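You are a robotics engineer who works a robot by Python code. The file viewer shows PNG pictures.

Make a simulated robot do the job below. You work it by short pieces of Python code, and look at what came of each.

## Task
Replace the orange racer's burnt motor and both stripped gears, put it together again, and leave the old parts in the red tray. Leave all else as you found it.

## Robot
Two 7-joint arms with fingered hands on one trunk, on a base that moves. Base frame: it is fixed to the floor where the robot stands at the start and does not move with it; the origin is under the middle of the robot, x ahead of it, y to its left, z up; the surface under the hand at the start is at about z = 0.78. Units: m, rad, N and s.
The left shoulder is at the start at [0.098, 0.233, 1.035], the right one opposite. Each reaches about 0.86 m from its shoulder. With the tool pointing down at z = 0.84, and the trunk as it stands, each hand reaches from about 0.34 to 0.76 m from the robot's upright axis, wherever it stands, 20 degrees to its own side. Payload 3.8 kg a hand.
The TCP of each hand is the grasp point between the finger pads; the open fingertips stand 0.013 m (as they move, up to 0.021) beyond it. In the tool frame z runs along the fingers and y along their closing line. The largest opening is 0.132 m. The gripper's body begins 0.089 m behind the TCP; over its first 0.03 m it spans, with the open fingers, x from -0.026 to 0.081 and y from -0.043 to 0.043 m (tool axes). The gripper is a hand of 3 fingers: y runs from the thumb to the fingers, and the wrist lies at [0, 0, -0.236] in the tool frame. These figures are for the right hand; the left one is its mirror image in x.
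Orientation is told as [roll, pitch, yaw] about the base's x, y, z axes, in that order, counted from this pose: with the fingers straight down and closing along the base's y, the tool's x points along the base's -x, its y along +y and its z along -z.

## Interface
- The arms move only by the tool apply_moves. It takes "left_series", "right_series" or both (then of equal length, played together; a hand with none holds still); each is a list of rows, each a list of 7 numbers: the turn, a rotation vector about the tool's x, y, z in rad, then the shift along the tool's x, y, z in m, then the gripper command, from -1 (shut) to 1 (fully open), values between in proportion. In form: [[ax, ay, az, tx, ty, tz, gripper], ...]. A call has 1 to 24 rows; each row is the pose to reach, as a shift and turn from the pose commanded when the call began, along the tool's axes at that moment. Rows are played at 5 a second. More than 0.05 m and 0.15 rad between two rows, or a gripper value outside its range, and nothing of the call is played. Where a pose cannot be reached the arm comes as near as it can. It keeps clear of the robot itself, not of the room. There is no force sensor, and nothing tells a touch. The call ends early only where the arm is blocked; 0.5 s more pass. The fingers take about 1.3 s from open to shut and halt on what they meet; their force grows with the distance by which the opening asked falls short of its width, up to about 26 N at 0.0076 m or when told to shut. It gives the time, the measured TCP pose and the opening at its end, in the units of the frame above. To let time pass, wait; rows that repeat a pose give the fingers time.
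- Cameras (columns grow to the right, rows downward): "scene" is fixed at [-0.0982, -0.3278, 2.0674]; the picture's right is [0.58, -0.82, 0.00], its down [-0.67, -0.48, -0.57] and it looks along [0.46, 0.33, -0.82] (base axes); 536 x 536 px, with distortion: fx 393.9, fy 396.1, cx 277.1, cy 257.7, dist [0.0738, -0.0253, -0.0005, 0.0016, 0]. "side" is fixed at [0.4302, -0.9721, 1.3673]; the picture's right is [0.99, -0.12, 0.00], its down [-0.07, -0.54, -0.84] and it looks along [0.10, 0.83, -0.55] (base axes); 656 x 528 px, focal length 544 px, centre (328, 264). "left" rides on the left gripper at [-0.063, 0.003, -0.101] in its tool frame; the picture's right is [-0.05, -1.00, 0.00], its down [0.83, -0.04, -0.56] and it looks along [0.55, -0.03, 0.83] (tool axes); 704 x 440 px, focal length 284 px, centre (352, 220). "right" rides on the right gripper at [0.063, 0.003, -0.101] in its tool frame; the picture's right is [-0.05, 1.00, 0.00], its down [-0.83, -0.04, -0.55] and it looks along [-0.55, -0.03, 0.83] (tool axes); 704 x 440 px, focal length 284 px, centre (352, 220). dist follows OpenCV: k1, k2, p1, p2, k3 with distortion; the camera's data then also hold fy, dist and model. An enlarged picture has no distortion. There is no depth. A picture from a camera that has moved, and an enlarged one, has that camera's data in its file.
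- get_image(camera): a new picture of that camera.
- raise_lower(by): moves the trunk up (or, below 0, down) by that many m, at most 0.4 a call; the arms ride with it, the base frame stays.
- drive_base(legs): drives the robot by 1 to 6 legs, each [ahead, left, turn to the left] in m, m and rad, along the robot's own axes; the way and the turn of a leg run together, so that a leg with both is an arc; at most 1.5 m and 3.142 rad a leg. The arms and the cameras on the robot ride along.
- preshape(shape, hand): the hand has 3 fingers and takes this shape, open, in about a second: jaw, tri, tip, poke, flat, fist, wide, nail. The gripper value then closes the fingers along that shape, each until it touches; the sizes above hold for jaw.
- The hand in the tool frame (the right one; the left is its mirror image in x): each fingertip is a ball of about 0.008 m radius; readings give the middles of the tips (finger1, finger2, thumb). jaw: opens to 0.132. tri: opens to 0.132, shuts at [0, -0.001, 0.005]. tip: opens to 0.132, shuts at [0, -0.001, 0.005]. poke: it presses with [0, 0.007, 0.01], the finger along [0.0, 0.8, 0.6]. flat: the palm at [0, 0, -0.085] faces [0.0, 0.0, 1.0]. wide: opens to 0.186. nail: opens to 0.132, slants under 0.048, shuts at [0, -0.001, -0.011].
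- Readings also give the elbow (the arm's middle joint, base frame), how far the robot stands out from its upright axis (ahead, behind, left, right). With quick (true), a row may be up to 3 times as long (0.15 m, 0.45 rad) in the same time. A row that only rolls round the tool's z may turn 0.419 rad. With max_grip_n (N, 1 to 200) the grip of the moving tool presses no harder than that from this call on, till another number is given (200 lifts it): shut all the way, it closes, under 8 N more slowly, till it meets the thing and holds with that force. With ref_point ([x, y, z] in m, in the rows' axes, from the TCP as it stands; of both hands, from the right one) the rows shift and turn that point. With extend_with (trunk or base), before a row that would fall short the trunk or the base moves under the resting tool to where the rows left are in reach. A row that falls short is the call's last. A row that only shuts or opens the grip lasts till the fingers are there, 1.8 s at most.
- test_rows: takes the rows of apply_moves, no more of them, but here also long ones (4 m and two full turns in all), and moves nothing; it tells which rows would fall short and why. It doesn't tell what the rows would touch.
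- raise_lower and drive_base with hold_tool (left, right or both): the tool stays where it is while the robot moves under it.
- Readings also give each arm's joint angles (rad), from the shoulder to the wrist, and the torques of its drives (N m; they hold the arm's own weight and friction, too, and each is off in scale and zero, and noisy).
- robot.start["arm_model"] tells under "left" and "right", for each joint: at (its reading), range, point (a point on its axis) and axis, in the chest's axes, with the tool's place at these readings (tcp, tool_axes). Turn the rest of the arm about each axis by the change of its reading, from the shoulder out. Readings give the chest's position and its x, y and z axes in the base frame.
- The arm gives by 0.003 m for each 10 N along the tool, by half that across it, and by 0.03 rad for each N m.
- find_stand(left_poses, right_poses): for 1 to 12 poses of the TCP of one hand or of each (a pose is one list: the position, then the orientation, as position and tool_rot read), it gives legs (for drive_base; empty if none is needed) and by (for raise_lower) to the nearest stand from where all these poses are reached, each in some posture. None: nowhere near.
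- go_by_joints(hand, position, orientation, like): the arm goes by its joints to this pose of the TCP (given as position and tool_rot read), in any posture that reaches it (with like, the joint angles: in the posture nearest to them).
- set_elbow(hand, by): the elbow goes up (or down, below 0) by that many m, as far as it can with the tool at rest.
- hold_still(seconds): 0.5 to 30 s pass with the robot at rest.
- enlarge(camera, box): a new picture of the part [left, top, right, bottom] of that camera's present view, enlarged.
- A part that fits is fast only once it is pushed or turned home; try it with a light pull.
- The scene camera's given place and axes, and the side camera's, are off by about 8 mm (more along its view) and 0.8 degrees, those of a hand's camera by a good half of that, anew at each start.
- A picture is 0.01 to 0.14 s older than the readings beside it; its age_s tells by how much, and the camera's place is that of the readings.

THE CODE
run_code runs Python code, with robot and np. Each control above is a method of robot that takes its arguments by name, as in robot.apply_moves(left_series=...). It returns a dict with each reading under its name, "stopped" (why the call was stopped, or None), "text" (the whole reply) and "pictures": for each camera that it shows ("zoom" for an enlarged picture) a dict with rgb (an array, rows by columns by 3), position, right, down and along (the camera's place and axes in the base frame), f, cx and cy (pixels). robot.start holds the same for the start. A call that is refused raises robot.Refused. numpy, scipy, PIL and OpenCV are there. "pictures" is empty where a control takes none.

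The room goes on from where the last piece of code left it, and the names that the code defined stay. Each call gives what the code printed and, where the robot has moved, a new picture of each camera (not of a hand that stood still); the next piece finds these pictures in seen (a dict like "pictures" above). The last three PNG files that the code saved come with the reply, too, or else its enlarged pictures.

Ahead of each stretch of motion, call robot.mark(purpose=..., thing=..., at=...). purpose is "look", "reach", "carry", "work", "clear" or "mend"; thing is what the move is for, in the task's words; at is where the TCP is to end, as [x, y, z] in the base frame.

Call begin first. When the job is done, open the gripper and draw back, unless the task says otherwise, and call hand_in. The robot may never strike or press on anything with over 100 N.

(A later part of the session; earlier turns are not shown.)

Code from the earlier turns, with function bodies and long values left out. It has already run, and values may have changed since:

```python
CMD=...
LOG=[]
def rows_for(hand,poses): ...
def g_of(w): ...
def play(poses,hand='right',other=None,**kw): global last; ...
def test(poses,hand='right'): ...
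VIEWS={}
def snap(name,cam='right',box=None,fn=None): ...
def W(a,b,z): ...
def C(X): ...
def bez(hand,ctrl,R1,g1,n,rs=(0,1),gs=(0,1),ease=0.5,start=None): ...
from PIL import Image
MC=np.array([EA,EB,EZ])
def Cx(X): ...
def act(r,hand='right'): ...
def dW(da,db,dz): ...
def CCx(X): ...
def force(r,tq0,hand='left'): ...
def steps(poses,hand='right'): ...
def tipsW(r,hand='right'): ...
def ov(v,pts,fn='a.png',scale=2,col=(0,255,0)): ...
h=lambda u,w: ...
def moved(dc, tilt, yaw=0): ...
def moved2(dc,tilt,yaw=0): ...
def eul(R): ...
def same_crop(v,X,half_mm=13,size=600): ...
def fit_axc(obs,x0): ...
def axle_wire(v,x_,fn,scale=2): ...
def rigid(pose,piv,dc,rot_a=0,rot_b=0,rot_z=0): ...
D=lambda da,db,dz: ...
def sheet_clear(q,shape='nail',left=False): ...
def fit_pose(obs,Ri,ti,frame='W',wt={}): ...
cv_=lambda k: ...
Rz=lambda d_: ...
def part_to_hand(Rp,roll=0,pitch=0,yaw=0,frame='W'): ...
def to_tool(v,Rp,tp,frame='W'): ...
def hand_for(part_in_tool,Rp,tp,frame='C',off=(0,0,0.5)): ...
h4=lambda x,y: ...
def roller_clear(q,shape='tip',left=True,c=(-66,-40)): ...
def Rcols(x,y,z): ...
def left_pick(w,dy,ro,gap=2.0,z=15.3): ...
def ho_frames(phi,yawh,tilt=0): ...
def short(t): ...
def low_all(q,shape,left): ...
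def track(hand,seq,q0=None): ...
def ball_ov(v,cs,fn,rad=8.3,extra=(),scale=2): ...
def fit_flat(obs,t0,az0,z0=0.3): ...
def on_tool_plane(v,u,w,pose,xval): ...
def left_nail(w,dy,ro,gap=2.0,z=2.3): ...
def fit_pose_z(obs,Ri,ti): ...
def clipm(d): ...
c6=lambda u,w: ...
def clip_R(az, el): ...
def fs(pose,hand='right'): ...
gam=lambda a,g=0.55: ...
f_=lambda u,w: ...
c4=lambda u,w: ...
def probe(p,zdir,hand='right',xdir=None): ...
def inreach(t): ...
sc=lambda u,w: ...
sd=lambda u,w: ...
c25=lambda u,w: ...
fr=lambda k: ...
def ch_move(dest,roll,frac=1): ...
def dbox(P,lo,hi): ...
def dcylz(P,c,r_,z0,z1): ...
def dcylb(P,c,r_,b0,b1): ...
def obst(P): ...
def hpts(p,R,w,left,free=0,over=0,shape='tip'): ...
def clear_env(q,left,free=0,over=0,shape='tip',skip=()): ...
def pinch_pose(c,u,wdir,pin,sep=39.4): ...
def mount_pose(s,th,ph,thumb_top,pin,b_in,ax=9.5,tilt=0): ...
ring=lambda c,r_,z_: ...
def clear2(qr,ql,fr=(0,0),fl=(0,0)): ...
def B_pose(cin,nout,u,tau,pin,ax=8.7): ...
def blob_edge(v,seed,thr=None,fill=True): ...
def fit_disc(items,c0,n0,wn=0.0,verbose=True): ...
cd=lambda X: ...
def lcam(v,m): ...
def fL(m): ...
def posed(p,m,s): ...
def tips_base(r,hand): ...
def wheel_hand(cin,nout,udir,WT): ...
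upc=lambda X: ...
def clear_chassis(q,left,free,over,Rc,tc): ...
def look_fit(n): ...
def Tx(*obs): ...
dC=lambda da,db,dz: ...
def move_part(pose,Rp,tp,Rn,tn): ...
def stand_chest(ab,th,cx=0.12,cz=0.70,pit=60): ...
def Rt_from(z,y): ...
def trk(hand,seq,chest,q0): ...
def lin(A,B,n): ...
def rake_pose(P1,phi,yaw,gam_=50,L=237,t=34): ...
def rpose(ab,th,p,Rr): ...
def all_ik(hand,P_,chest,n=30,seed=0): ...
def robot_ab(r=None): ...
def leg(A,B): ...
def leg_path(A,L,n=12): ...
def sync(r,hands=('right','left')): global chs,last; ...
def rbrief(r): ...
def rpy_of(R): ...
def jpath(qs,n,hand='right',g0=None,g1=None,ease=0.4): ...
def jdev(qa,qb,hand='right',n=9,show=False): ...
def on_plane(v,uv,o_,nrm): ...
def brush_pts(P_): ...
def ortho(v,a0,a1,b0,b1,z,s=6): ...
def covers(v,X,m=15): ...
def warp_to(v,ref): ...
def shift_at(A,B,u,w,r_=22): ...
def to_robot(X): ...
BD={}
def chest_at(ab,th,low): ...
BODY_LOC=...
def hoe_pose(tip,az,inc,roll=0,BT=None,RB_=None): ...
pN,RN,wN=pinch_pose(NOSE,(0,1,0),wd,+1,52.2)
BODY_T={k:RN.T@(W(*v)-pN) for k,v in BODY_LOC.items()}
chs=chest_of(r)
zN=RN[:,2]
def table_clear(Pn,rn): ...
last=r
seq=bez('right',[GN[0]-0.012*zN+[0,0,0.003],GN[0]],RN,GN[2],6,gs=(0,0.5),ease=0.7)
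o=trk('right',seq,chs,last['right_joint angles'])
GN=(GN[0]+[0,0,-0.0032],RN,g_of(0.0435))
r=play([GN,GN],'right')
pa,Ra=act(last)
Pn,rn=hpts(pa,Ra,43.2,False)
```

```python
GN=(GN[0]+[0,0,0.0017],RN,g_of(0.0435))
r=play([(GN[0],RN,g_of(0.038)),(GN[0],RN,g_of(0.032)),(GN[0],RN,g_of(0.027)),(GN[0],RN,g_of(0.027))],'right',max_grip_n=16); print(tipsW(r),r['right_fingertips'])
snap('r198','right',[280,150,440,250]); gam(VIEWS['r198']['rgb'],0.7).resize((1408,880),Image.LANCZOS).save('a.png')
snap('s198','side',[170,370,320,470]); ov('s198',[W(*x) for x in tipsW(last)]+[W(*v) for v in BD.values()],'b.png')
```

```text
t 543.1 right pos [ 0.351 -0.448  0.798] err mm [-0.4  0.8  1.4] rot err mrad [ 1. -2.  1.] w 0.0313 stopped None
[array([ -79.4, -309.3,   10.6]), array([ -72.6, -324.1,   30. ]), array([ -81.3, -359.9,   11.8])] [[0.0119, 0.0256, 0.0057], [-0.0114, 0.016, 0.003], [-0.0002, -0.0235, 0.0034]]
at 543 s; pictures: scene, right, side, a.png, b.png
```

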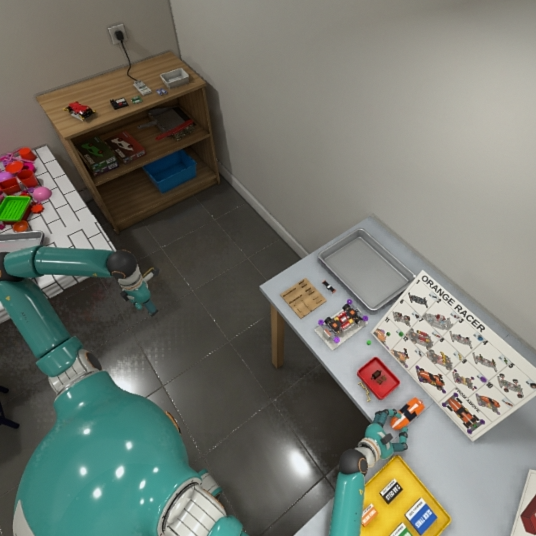

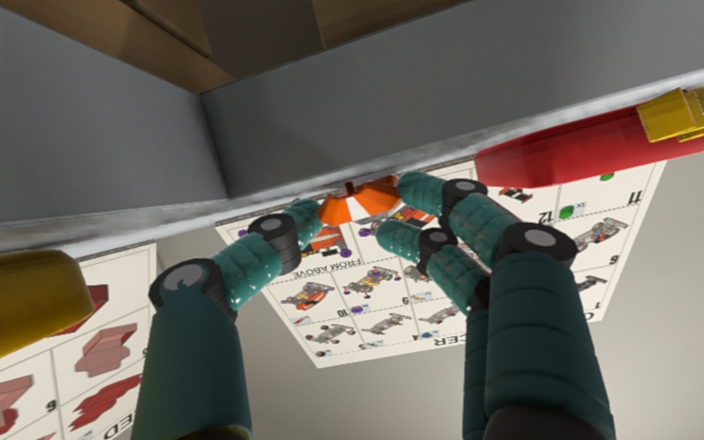

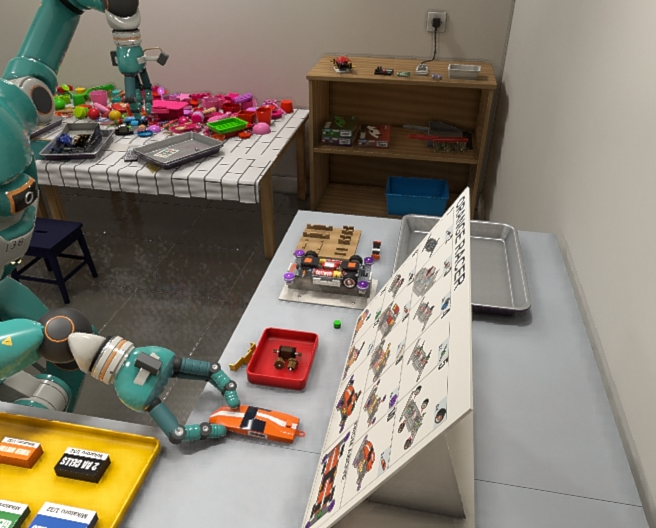

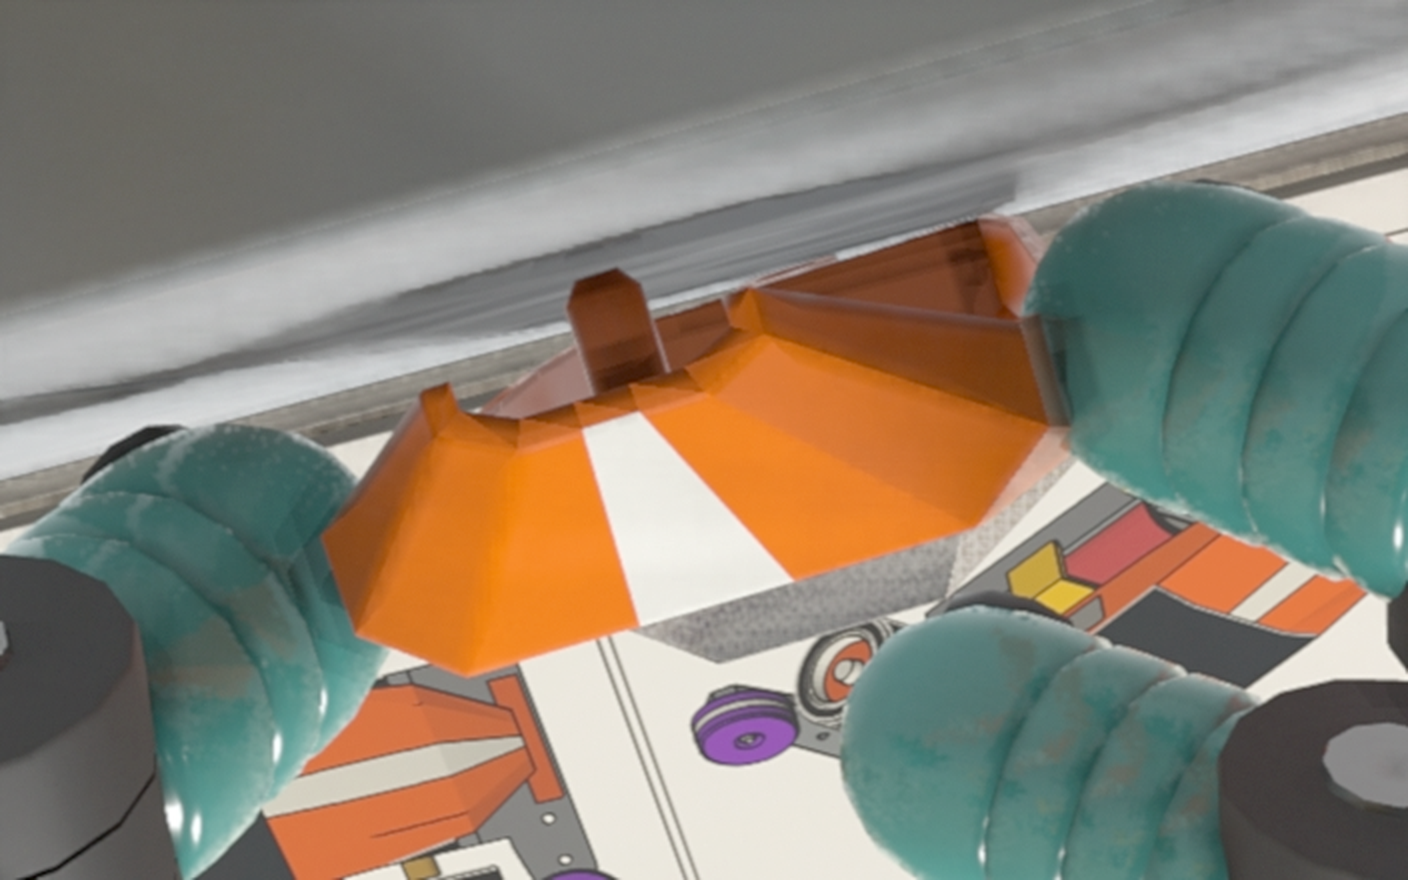

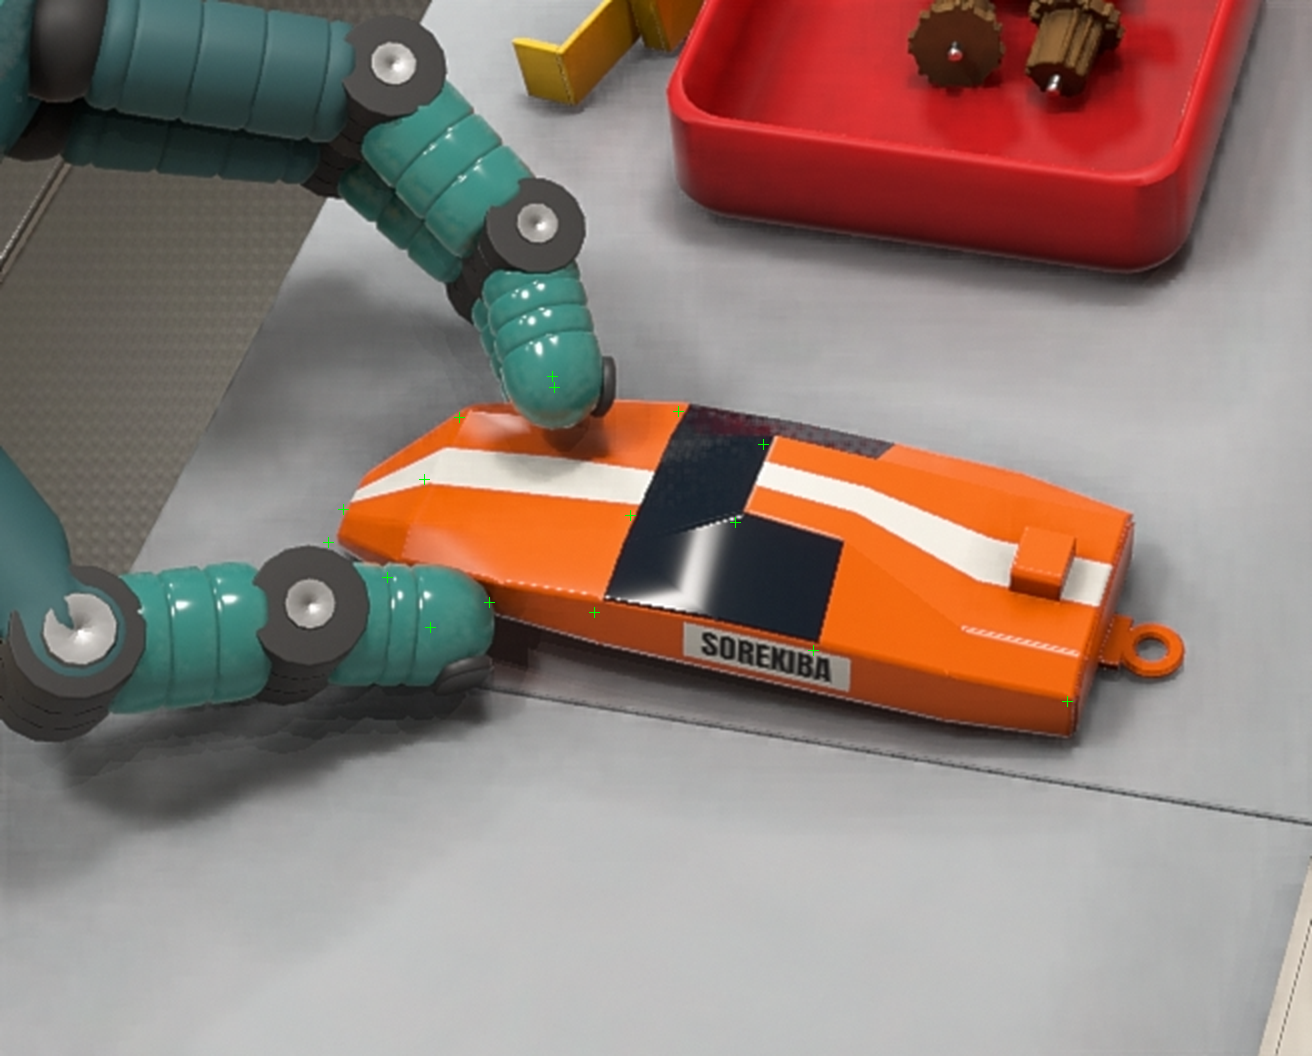

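```python
GN_ACT=act(last); GN_CMD=[c for c in CMD['right']]
seq=bez('right',[GN[0]+dW(0,0,18),GN[0]+dW(0,8,36)],None,None,6,ease=0.7)
robot.mark(purpose='mend',thing='racer body, carried as a rake to the fallen wheel',at=[float(x) for x in seq[-1][0]])
r=play(seq,'right'); print(tipsW(r),r['right_fingertips'])
snap('r199','right',[280,150,440,250]); gam(VIEWS['r199']['rgb'],0.7).resize((1408,880),Image.LANCZOS).save('a.png')
def shell_pts(P_,BT=None): return {k:Cx(P_[0]+P_[1]@v) for k,v in (BODY_T if BT is None else BT).items()}
snap('s199','side',[170,350,320,450]); pa=act(r); ov('s199',[pa[0]+pa[1]@(GN_ACT[1].T@(W(*(v+[1,1,0.5]))-GN_ACT[0])) for v in list(BD.values())+[np.array([24,-336.5,2.5])]],'b.png')
```

```text
t 544.8 right pos [ 0.355 -0.441  0.833] err mm [ 1.2  0.2 -0.2] rot err mrad [-0. -3. -2.] w 0.029 stopped None
[array([ -77.7, -300.6,   45.1]), array([ -70. , -317.1,   65. ]), array([ -79.4, -351.2,   46.4])] [[0.012, 0.0264, 0.0056], [-0.0125, 0.0154, 0.0035], [-0.0003, -0.0227, 0.0035]]
at 545 s; pictures: scene, right, side, a.png, b.png
```

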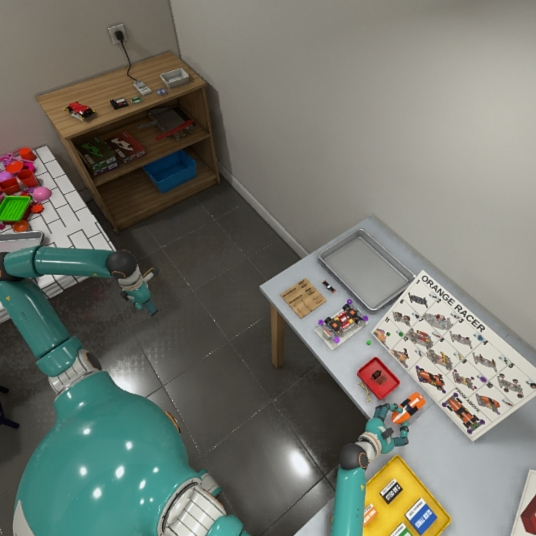

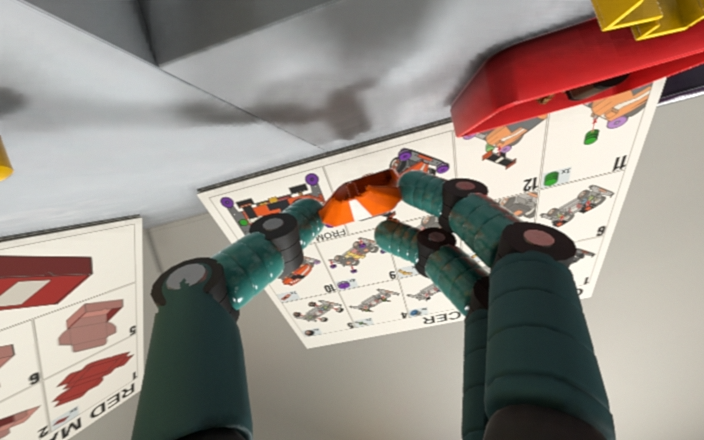

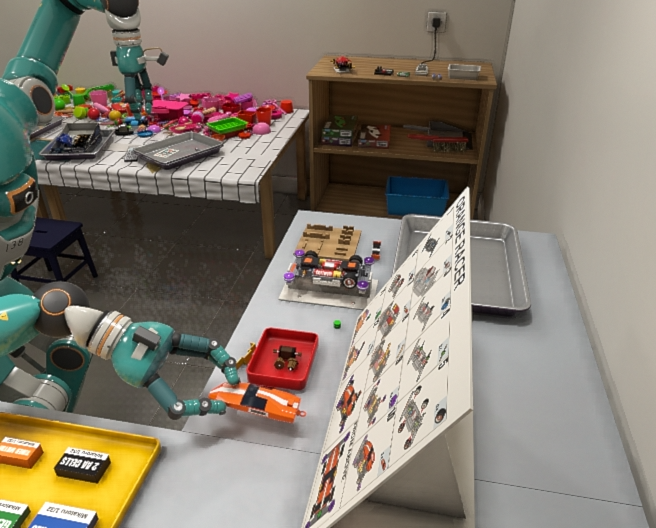

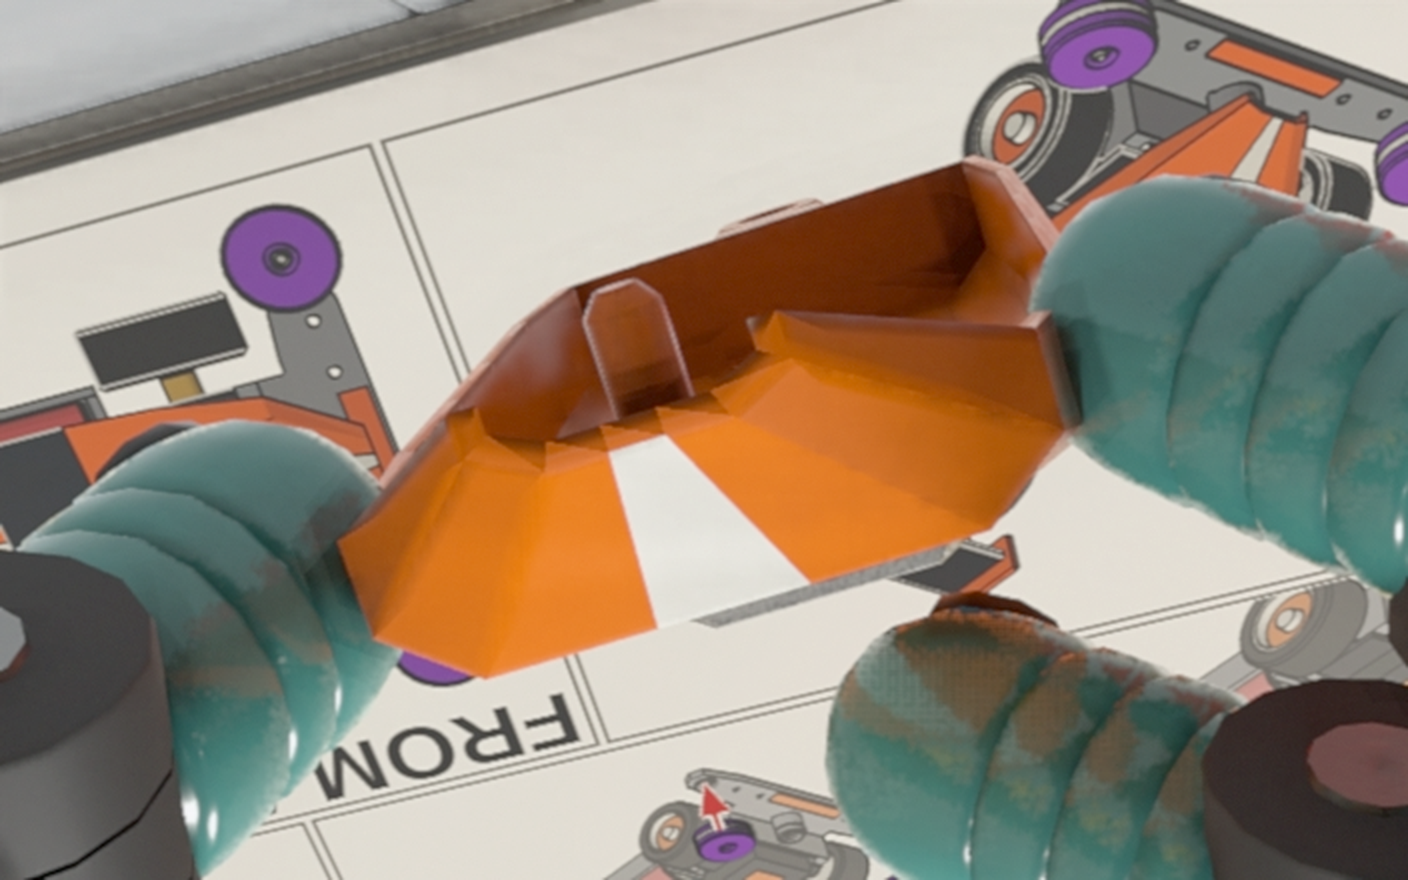

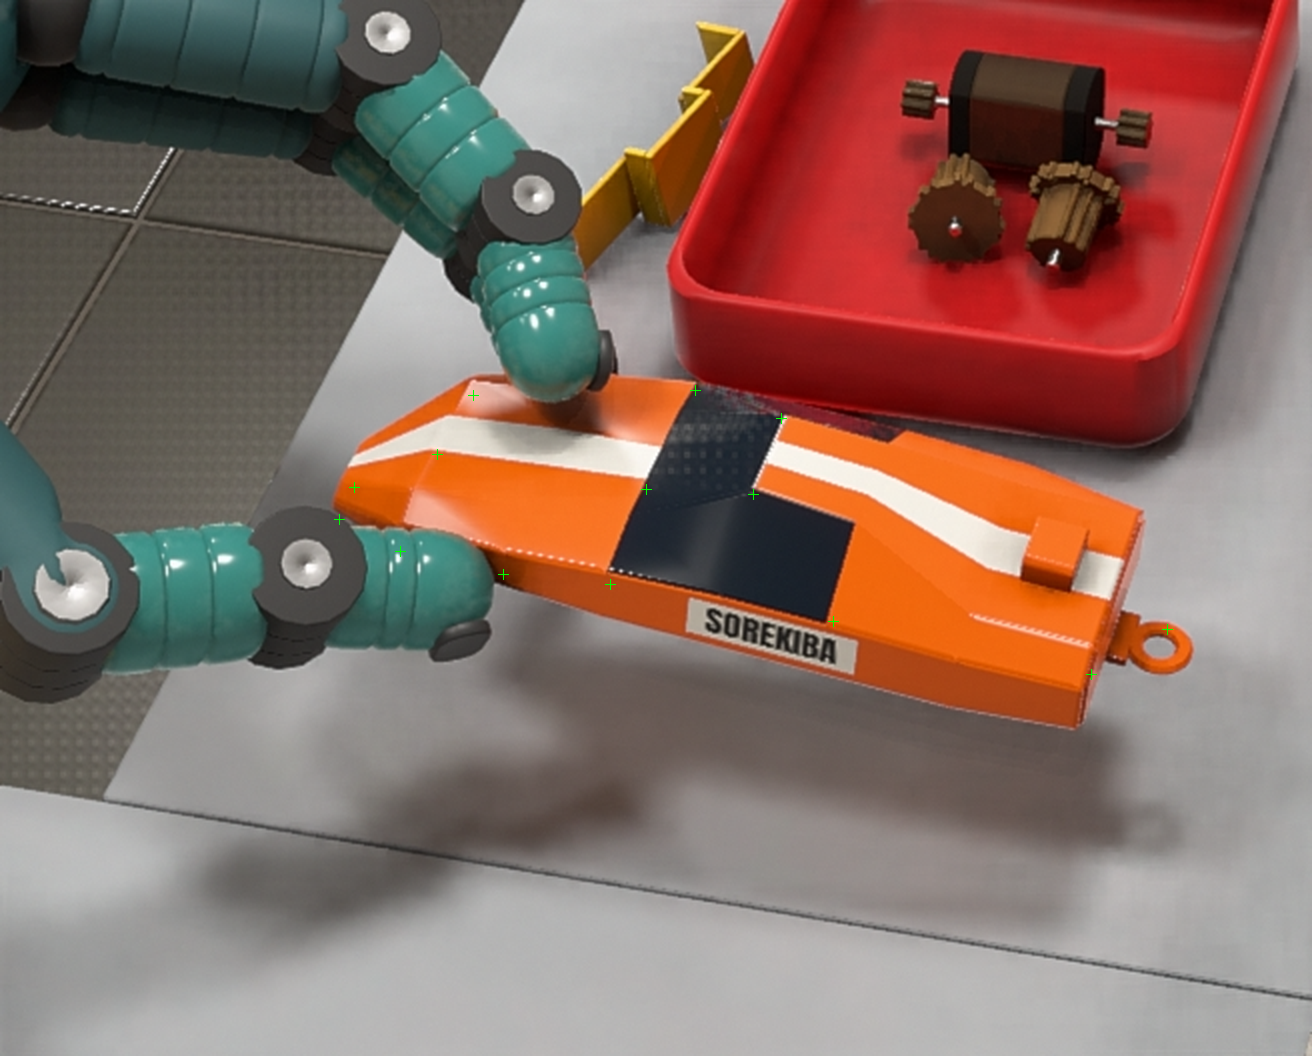

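```python
np.set_printoptions(precision=2,suppress=True)
# in-hand pose of the shell (its lying table coordinates -> tool)
SM={'edgeR':(16.5,-353.5,1.2),'edgeL':(16.5,-319.9,1.2),'pinTip':(-96,-336.7,0),'ring':(24,-336.7,2.0)}
obs=[('r199',SM['edgeR'],*h(577,287)),('r199',SM['edgeL'],*h(972,157)),('r199',BD['j1 R top'],*h(375,638)),('r199',BD['j1 L top'],*h(1062,428)),
('s199',BD['winFR'],*h(610,569)),('s199',BD['winFL'],*h(697,381)),('s199',BD['roofFR'],*h(753,489)),('s199',BD['roofFL'],*h(785,415)),('s199',BD['winRR'],*h(827,621)),('s199',BD['rearR top'],*h(1082,689)),('s199',SM['ring'],*h(1161,646)),('s199',BD['nose stripe'],*h(350,461))]
VIEWS['r199']['cmd']=list(act(last))+[CMD['right'][2]]
Rs_,ts_=fit_pose(obs,np.eye(3),[0,8,35],'W',wt={'r199':0.3})
pa,Ra=act(last); BODY_LOC.update(tip=(29,-336.7,1.5),edge=(16.5,-336.7,1.2),edgeR=SM['edgeR'],edgeL=SM['edgeL'])
BODY_T={k:Ra.T@(W(*(ts_+Rs_@np.array(v,float)))-pa) for k,v in BODY_LOC.items()}; RBN=Ra.T@MC.T@Rs_
print({k:np.round(v*1000,1) for k,v in BODY_T.items()})
P2=np.array([-479,-131,25.]); P3=np.array([-770,290,25.])
def to_rf(P_,st):
    o,Rw=rpose(st[:2],st[2],(0,0,0),np.eye(3)); return Rw.T@(P_[0]-o),Rw.T@P_[1]
def from_rf(Pr,st): return rpose(st[:2],st[2],Pr[0],Pr[1])+(CMD['right'][2],)
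RAKE0=hoe_pose((-95,-828,-705),-75,42); RF0=to_rf(RAKE0,P2); print('pre-rake in robot frame',RF0[0])
rb=robot_ab()
tipc=np.r_[rb[:2]+Rz(rb[2])[:2,:2]@[330,-500],105]
CARRY=hoe_pose(tipc,rb[2]-52,48); RFC=to_rf(CARRY,rb); print('carry',RFC[0],C(CARRY[0]))
p0=CMD['right'][0]; seq=bez('right',[p0+dW(-30,10,90),CARRY[0]+dW(80,0,10),CARRY[0]],CARRY[1],None,18,rs=(0.15,1),ease=0.5); print(steps(seq))
q=last['right_joint angles']
for i,P_ in enumerate(seq):
    o=trk('right',[P_],chs,q); q=o[0]
    if i%3==2: print(i,C(P_[0]),np.round(q,2),o[2],o[4],o[5],'tip',np.round(shell_pts(P_)['tip']))
test(seq)
for s in np.linspace(0,1,7)[1:]:
    ch_=stand_chest(P3[:2],P3[2],0.0517+(0.135-0.0517)*s,1.0247-0.315*s,31+16.6*s); P_=from_rf((RFC[0]-[0,0,0.325*s],RFC[1]),P3); o=trk('right',[P_]*2,ch_,q); q=o[0]
print('squat',C(P_[0]),o)
for i,Q_ in enumerate(lin(P_,from_rf(RF0,P3),20)):
    o=trk('right',[Q_],ch_,q); q=o[0]
    if i%4==3: print(i,C(Q_[0]),np.round(q,2),o[2],o[4],o[5])
```

```text
t [ 6.91 10.27 24.57] zyx [-1.1  2.9 -1.1] res [ 1. -2. -3.  1.  0. -1.  0.  1. -1.  1. -0.  1.  1. -0. -0. -0.  1. -1.  0. -2. -2.  1.  1.  0.]
{'tip': array([-29. ,   9.5, 107.7]), 'edgeR': array([-27.9,  -7.9,  96. ]), 'edgeL': array([-19.7,  24.7,  96.8]), 'edge': array([-23.8,   8.4,  96.4]), 'nose': array([ 22. ,  -0.3, -15.6]), 'stub': array([-37.8,  12.3,  80.2]), 'pinch': array([4.8, 3.6, 3.7])}
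pre-rake in robot frame [ 0.06 -0.72  0.16]
carry [ 0.29 -0.45  0.98] [-418.4 -375.8  197.8]
(np.float64(0.026767100992643688), np.float64(0.0678311144595079))
2 [-106.7 -329.2   91.1] [ 0.34  1.47  0.21  2.06  0.56 -0.92 -0.26] 0.0 [-551. -511.  189.] [-316. -327.  202.] tip [   3. -328.   68.]
5 [-161.1 -336.6  130.8] [ 0.23  1.5   0.51  2.19  0.83 -1.24 -0.25] 0.0 [-562. -518.  209.] [-350. -316.  271.] tip [ -57. -348.   92.]
8 [-231.7 -349.1  163. ] [ 0.17  1.48  0.81  2.3   1.08 -1.59 -0.2 ] 0.0 [-575. -522.  211.] [-395. -315.  330.] tip [-136. -370.  108.]
11 [-305.9 -362.3  185.6] [-0.09  1.51  1.21  2.35  1.36 -1.78 -0.07] 0.0 [-602. -530.  242.] [-438. -319.  377.] tip [-223. -391.  116.]
14 [-372.1 -372.3  197.2] [-0.63  1.49  1.75  2.37  1.64 -1.78  0.06] 0.0 [-654. -533.  295.] [-469. -326.  408.] tip [-304. -407.  115.]
17 [-418.4 -375.8  197.8] [-0.92  1.43  1.99  2.36  1.83 -1.79  0.14] 0.0 [-684. -527.  328.] [-478. -332.  422.] tip [-368. -413.  105.]
every row is in reach
right fingertips at the last pose, as now bent (base frame): [[0.041, -0.365, 0.971], [0.038, -0.39, 0.98], [-0.001, -0.391, 0.973]]
squat [-317.4    0.4 -127.2] (array([-0.73,  1.05,  2.18,  2.51,  1.97, -1.77,  0.  ]), 0.0, 0.1, array([-538.,  132.,  -72.]), array([-570., -184.,   -5.]), array([-385.,   29.,   98.]))
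3 [-335.7  -67.4 -225.6] [-0.25  0.83  1.7   2.51  1.58 -2.01 -0.15] 12.0 [-595. -177. -157.] [-383.  -45.    6.]
7 [-354.1 -135.3 -324. ] [-0.97  0.7   1.17  2.51  1.14 -1.02  0.01] 0.8 [-677. -146.   22.] [-413.  -79. -102.]
11 [-372.4 -203.2 -422.4] [-0.79  0.72  0.81  2.27  0.83 -0.91  0.12] 0.0 [-673. -161.  -40.] [-424. -133. -203.]
15 [-390.8 -271.  -520.8] [-0.54  0.69  0.61  1.91  0.71 -0.82  0.13] 0.0 [-669. -161. -122.] [-433. -189. -303.]
19 [-409.1 -338.9 -619.2] [-0.27  0.68  0.49  1.43  0.71 -0.67  0.06] 0.0 [-638. -151. -202.] [-440. -247. -404.]
at 545 s; pictures: scene, side
```

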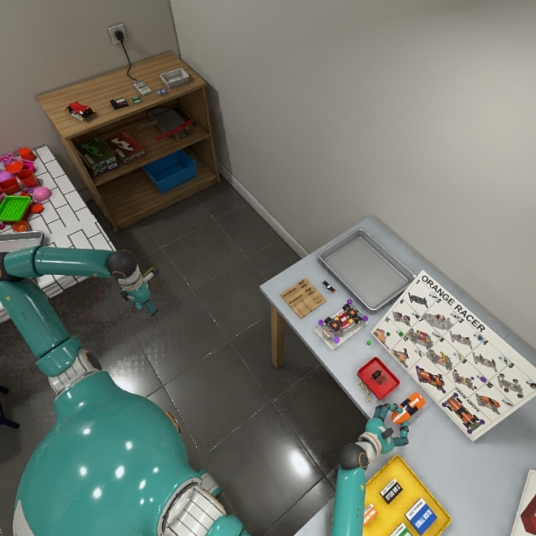

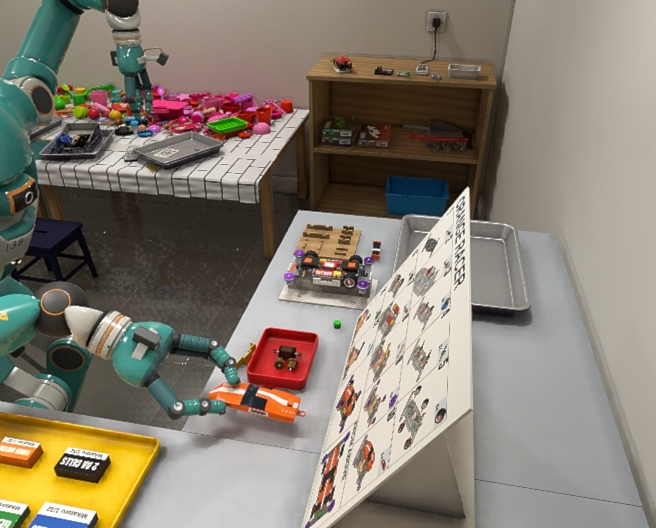

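```python
P3=np.array([-860,370,22.]); rb=robot_ab()
CARRY=hoe_pose((-45,-375,135),-14,17); RFC=to_rf(CARRY,rb); print('carry',RFC[0],C(CARRY[0]))
p0=CMD['right'][0]; seq=bez('right',[p0+dW(-15,0,70),CARRY[0]],CARRY[1],None,9,rs=(0.15,1),ease=0.6); print(steps(seq))
o=trk('right',seq,chs,last['right_joint angles']); print(o); q=o[0]
L1=leg(rb,P3)
for st in leg_path(rb,L1,5): P_=from_rf(RFC,st); print(np.round(st),C(P_[0]),np.round(shell_pts(P_)['tip']))
ch_=chest_at(P3[:2],P3[2],False); A_=from_rf(RFC,P3); B_=from_rf((RF0[0]+[0,0,0.325],RF0[1]),P3)
mid1=from_rf((np.array([0.42,-0.50,0.85]),np.eye(3)),P3)[0]; mid2=from_rf((np.array([0.18,-0.62,0.55]),np.eye(3)),P3)[0]
seq2=bez('right',[mid1,mid2,B_[0]],B_[1],None,24,start=A_,ease=0.4); print(max(np.linalg.norm(b[0]-a[0]) for a,b in zip(seq2[:-1],seq2[1:])))
for i,Q_ in enumerate(seq2):
    o=trk('right',[Q_],ch_,q); q=o[0]
    if i%3==2: print(i,C(Q_[0]),np.round(q,2),o[2],o[4],o[5],'tip',np.round(shell_pts(Q_)['tip']))
for s in np.linspace(0,1,7)[1:]:
    ch_=stand_chest(P3[:2],P3[2],0.0517+(0.135-0.0517)*s,1.0247-0.315*s,31+16.6*s); P_=(B_[0]-[0,0,0.325*s],B_[1]); o=trk('right',[P_]*2,ch_,q); q=o[0]
print('squat',C(P_[0]),o)
ch_=chest_at(P2[:2],P2[2],True); o=trk('right',lin(RAKE0,hoe_pose((-70,-921,-768),-75,40),6),ch_,q); print('rake',o)
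```

```text
carry [ 0.56 -0.49  0.96] [-144.4 -355.1  182.4]
(np.float64(0.021373973438837436), np.float64(0.04369089205393516))
(array([ 0.4 ,  1.65,  0.47,  2.04,  1.03, -1.37, -0.29]), 0.46, 0.0, array([-665., -211.,  232.]), array([-535., -507.,  254.]), array([-319., -317.,  337.]))
[-791.   12.   11.] [-144.4 -355.1  182.4] [ -45. -375.  135.]
[-799.   84.   14.] [-139.9 -258.5  182.4] [ -40. -275.  135.]
[-810.  156.   16.] [-139.  -161.8  182.4] [ -38. -174.  135.]
[-824.  228.   18.] [-141.7  -65.1  182.4] [-41. -74. 135.]
[-841.  299.   20.] [-147.8   31.4  182.4] [-47.  26. 135.]
[-860.  370.   22.] [-157.6  127.6  182.4] [-56. 126. 135.]
0.03677393406097665
2 [-201.6  101.2  138.1] [ 0.29  1.52  0.56  2.18  0.92 -1.53 -0.14] 0.0 [-536. -105.  213.] [-371.  128.  301.] tip [-104.   86.   86.]
5 [-253.    62.3   77.3] [ 0.08  1.35  0.65  2.32  0.8  -1.6  -0.01] 0.0 [-582. -122.  171.] [-409.  109.  249.] tip [-161.   34.   20.]
8 [-307.5   13.2    5.9] [-0.24  1.24  0.68  2.39  0.67 -1.48  0.17] 0.0 [-650. -142.  172.] [-447.   76.  186.] tip [-224.  -27.  -57.]
11 [-362.4  -43.2  -69.9] [-0.48  1.15  0.59  2.36  0.52 -1.29  0.34] 0.0 [-707. -151.  187.] [-482.   34.  119.] tip [-289.  -94. -138.]
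14 [-415.  -103.8 -144.1] [-0.54  1.01  0.46  2.21  0.41 -1.13  0.39] 0.0 [-756. -144.  171.] [-513.  -17.   53.] tip [-353. -162. -217.]
17 [-462.7 -165.7 -210.3] [-0.53  0.9   0.38  1.99  0.4  -0.98  0.39] 0.0 [-784. -134.  151.] [-537.  -72.   -6.] tip [-414. -230. -288.]
20 [-502.9 -225.1 -262.2] [-0.49  0.86  0.33  1.73  0.49 -0.85  0.36] 0.0 [-788. -127.  134.] [-553. -130.  -52.] tip [-469. -293. -344.]
23 [-532.5 -276.9 -294.2] [-0.42  0.88  0.3   1.47  0.67 -0.78  0.28] 0.0 [-773. -126.  121.] [-558. -184.  -78.] tip [-513. -346. -380.]
squat [-532.5 -276.9 -619.2] (array([-0.33,  0.81,  0.34,  1.43,  0.71, -0.57,  0.27]), 0.82, 0.0, array([-635.,  199.,  -79.]), array([-728.,  -96., -173.]), array([-558., -184., -404.]))
rake (array([ 0.15,  0.86,  0.27,  0.54,  1.41, -0.39, -0.72]), 0.5, 0.1, array([-240., -287.,  -87.]), array([-226., -553., -271.]), array([-126., -751., -473.]))
at 545 s; pictures: none, as the robot has not moved
```

```python
np.set_printoptions(precision=3,suppress=True)
tr=robot.test_rows(right_series=rows_for('right',seq))['text']; print(tr[:80]); assert 'every row is in reach' in tr
r=play(seq,'right'); rbrief(r); print(r['right_fingertips'])
def grip_check(name,ref='r199'):
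    snap(name,'right',[280,150,440,250]); S=Image.new('RGB',(1408,440)); S.paste(gam(VIEWS[ref]['rgb'],0.7),(0,0)); S.paste(gam(VIEWS[name]['rgb'],0.7),(704,0)); S.save('a.png')
grip_check('r200')
```

```text
every row is in reach
right fingertips at the last pose, as now bent (base frame
t 547.0 right pos [ 0.287 -0.446  0.964] err mm [ 0.7 -0.4  1.5] rot err mrad [-1.  0.  1.] w 0.0291 stopped None
t 547.0 stopped None robot [-790.7   11.7   11.5] out [0.588, 0.284, 0.577, 0.625] trunk [-0.325, 0.156] chest [-0.1676, 0.0912, 1.0238] [ 0.853 -0.087 -0.515]
  right [-143.6 -355.2  183.9] elbow [-536.5 -509.4  261.2] q [0.374, 1.67, 0.492, 2.035, 1.038, -1.354, -0.284] w 0.0291
  left [-520.3  350.9  200.4] elbow [-763.2  522.8  420.3] q [0.761, 2.201, 0.288, 2.238, -0.81, 1.562, -0.67] w 0.0291
[[0.012, 0.0264, 0.0056], [-0.0126, 0.0162, 0.0038], [0.0006, -0.0221, 0.0043]]
at 547 s; pictures: scene, right, side, a.png
```

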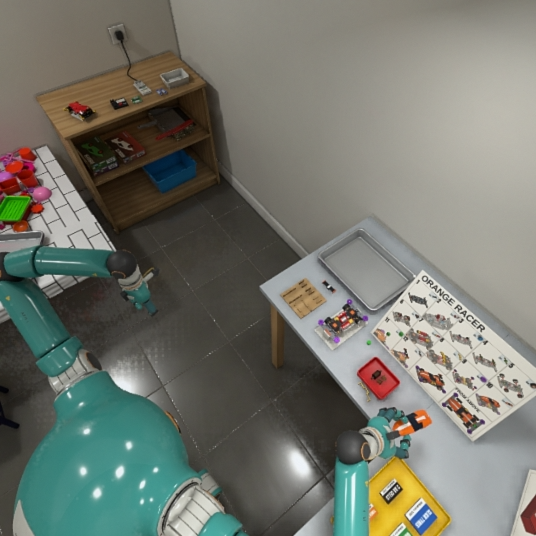

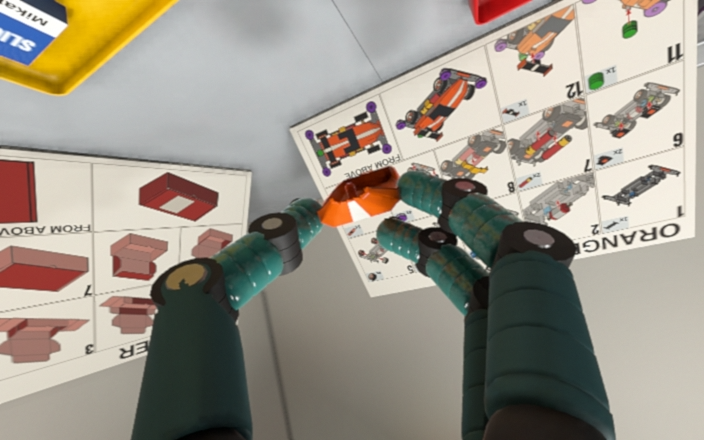

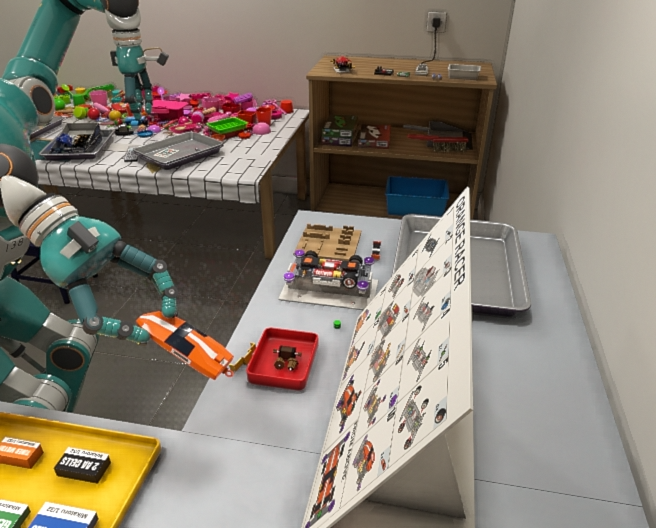

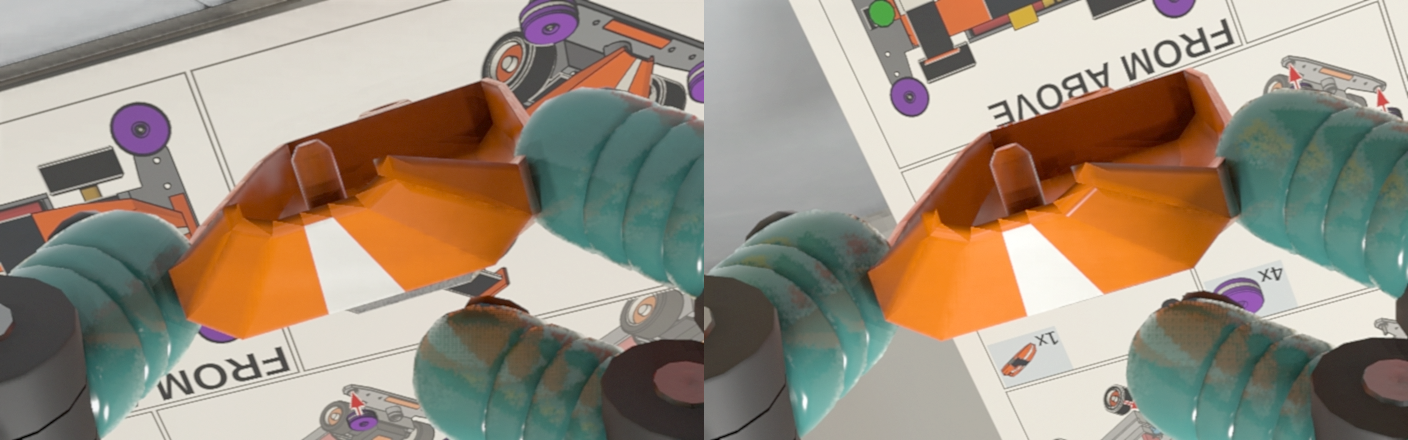

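```python
robot.mark(purpose='mend',thing='racer body, carried as a rake to the fallen wheel',at=[float(x) for x in RAKE0[0]])
r=robot.drive_base(legs=[leg(robot_ab(),P3)]); sync(r); rbrief(r); rb=robot_ab()
B_=from_rf((RF0[0]+[0,0,0.325],RF0[1]),rb)
mid1=from_rf((np.array([0.42,-0.50,0.85]),np.eye(3)),rb)[0]; mid2=from_rf((np.array([0.18,-0.62,0.55]),np.eye(3)),rb)[0]
seq=bez('right',[mid1,mid2,B_[0]],B_[1],None,24,ease=0.5); print(steps(seq))
tr=robot.test_rows(right_series=rows_for('right',seq))['text']; print(tr[:200]); grip_check('r201')
```

```text
t 550.8 stopped None robot [-862.6  371.6   22.4] out [0.589, 0.284, 0.577, 0.625] trunk [-0.324, 0.157] chest [-0.1266, 0.4634, 1.0252] [ 0.854  0.072 -0.515]
  right [-158.4  127.1  183.2] elbow [-513.9  -93.7  257.8] q [0.374, 1.672, 0.487, 2.033, 1.038, -1.351, -0.284] w 0.0291
  left [-660.1  752.7  200.7] elbow [-926.3  880.6  419.9] q [0.763, 2.201, 0.288, 2.238, -0.81, 1.562, -0.67] w 0.0291
(np.float64(0.0381581407010722), np.float64(0.05655569644367015))
every row is in reach
right fingertips at the last pose, as now bent (base frame): [[-0.029, -0.25, 0.478], [-0.045, -0.268, 0.488], [-0.079, -0.245, 0.478]]
at 551 s; pictures: scene, right, left, side, a.png
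```

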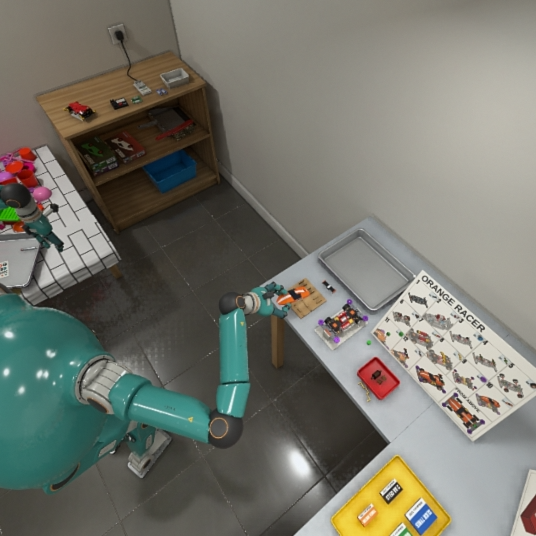

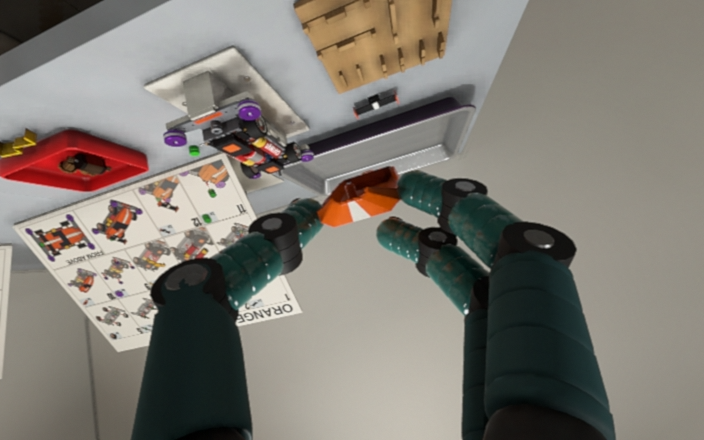

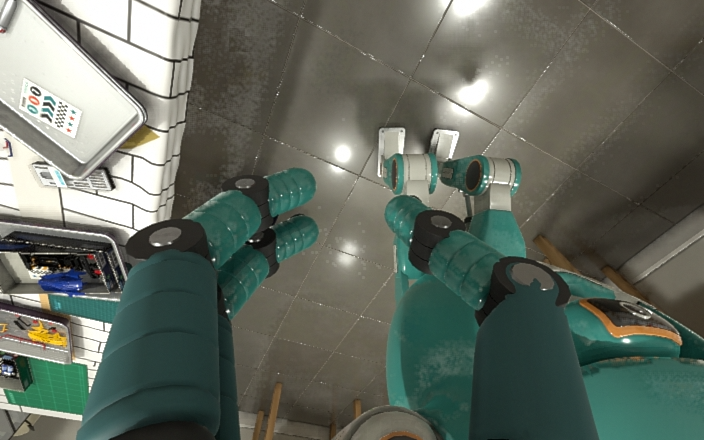

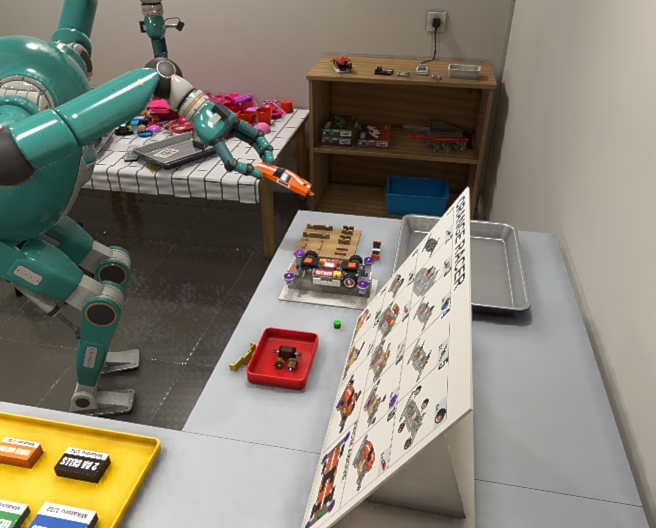

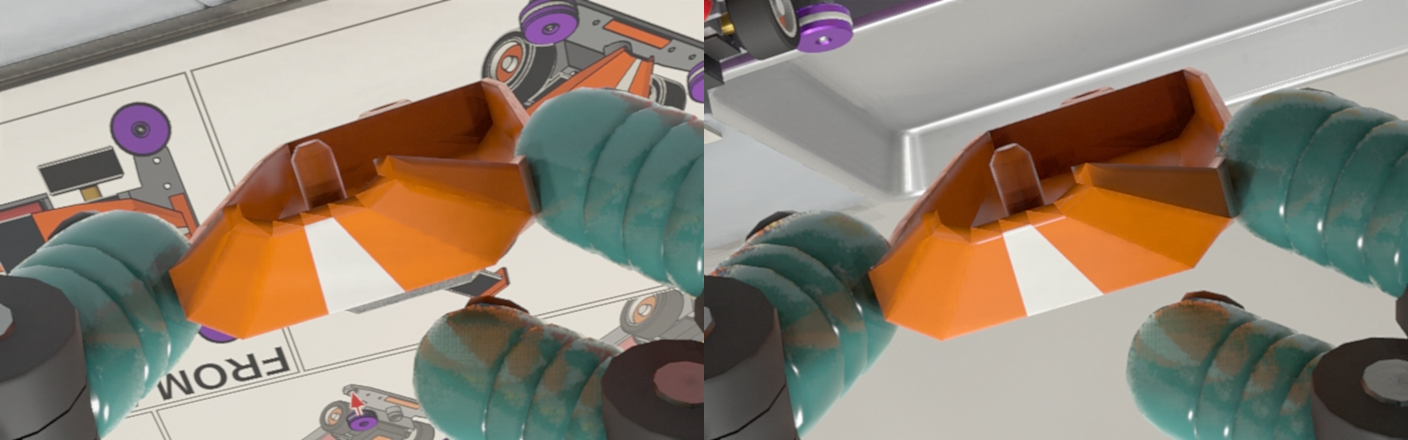

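```python
r=play(seq,'right'); rbrief(r)
assert r['stopped'] is None and r['right_grip_width']>0.026
r=robot.raise_lower(by=-0.325); sync(r); rbrief(r); print(r['text'][-300:] if r['stopped'] else '')
grip_check('r202'); snap('r202f'); gam(VIEWS['r202f']['rgb']).resize((1408,880),Image.LANCZOS).save('b.png')
```

```text
t 556.1 right pos [-0.056 -0.25   0.485] err mm [ 0.9  1.5 -0.4] rot err mrad [ 1. -0.  5.] w 0.0291 stopped None
t 556.1 stopped None robot [-862.7  371.9   22.4] out [0.418, 0.284, 0.577, 0.75] trunk [-0.324, 0.157] chest [-0.1272, 0.4646, 1.0245] [ 0.854  0.072 -0.515]
  right [-530.1 -271.4 -294.6] elbow [-805.4  -89.1   65.2] q [-0.312, 0.63, 0.555, 1.497, 0.569, -0.942, -0.01] w 0.0291
  left [-659.8  753.   199.7] elbow [-928.6  884.5  421. ] q [0.763, 2.201, 0.288, 2.238, -0.81, 1.562, -0.67] w 0.0291
t 560.9 stopped None robot [-862.7  371.9   22.4] out [0.418, 0.294, 0.606, 0.75] trunk [0.0, 0.482] chest [-0.0474, 0.4714, 0.7096] [ 0.673  0.056 -0.738]
  right [-531.1 -271.3 -619.6] elbow [-756.9  -76.7 -205.7] q [-0.269, 0.668, 0.497, 1.457, 0.681, -0.691, 0.072] w 0.0289
  left [-659.6  753.4 -123.1] elbow [-823.2  966.9  -13.3] q [1.201, 1.834, 0.55, 2.454, -0.719, 1.939, -0.202] w 0.0291
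at 561 s; pictures: scene, right, left, side, a.png, b.png
```

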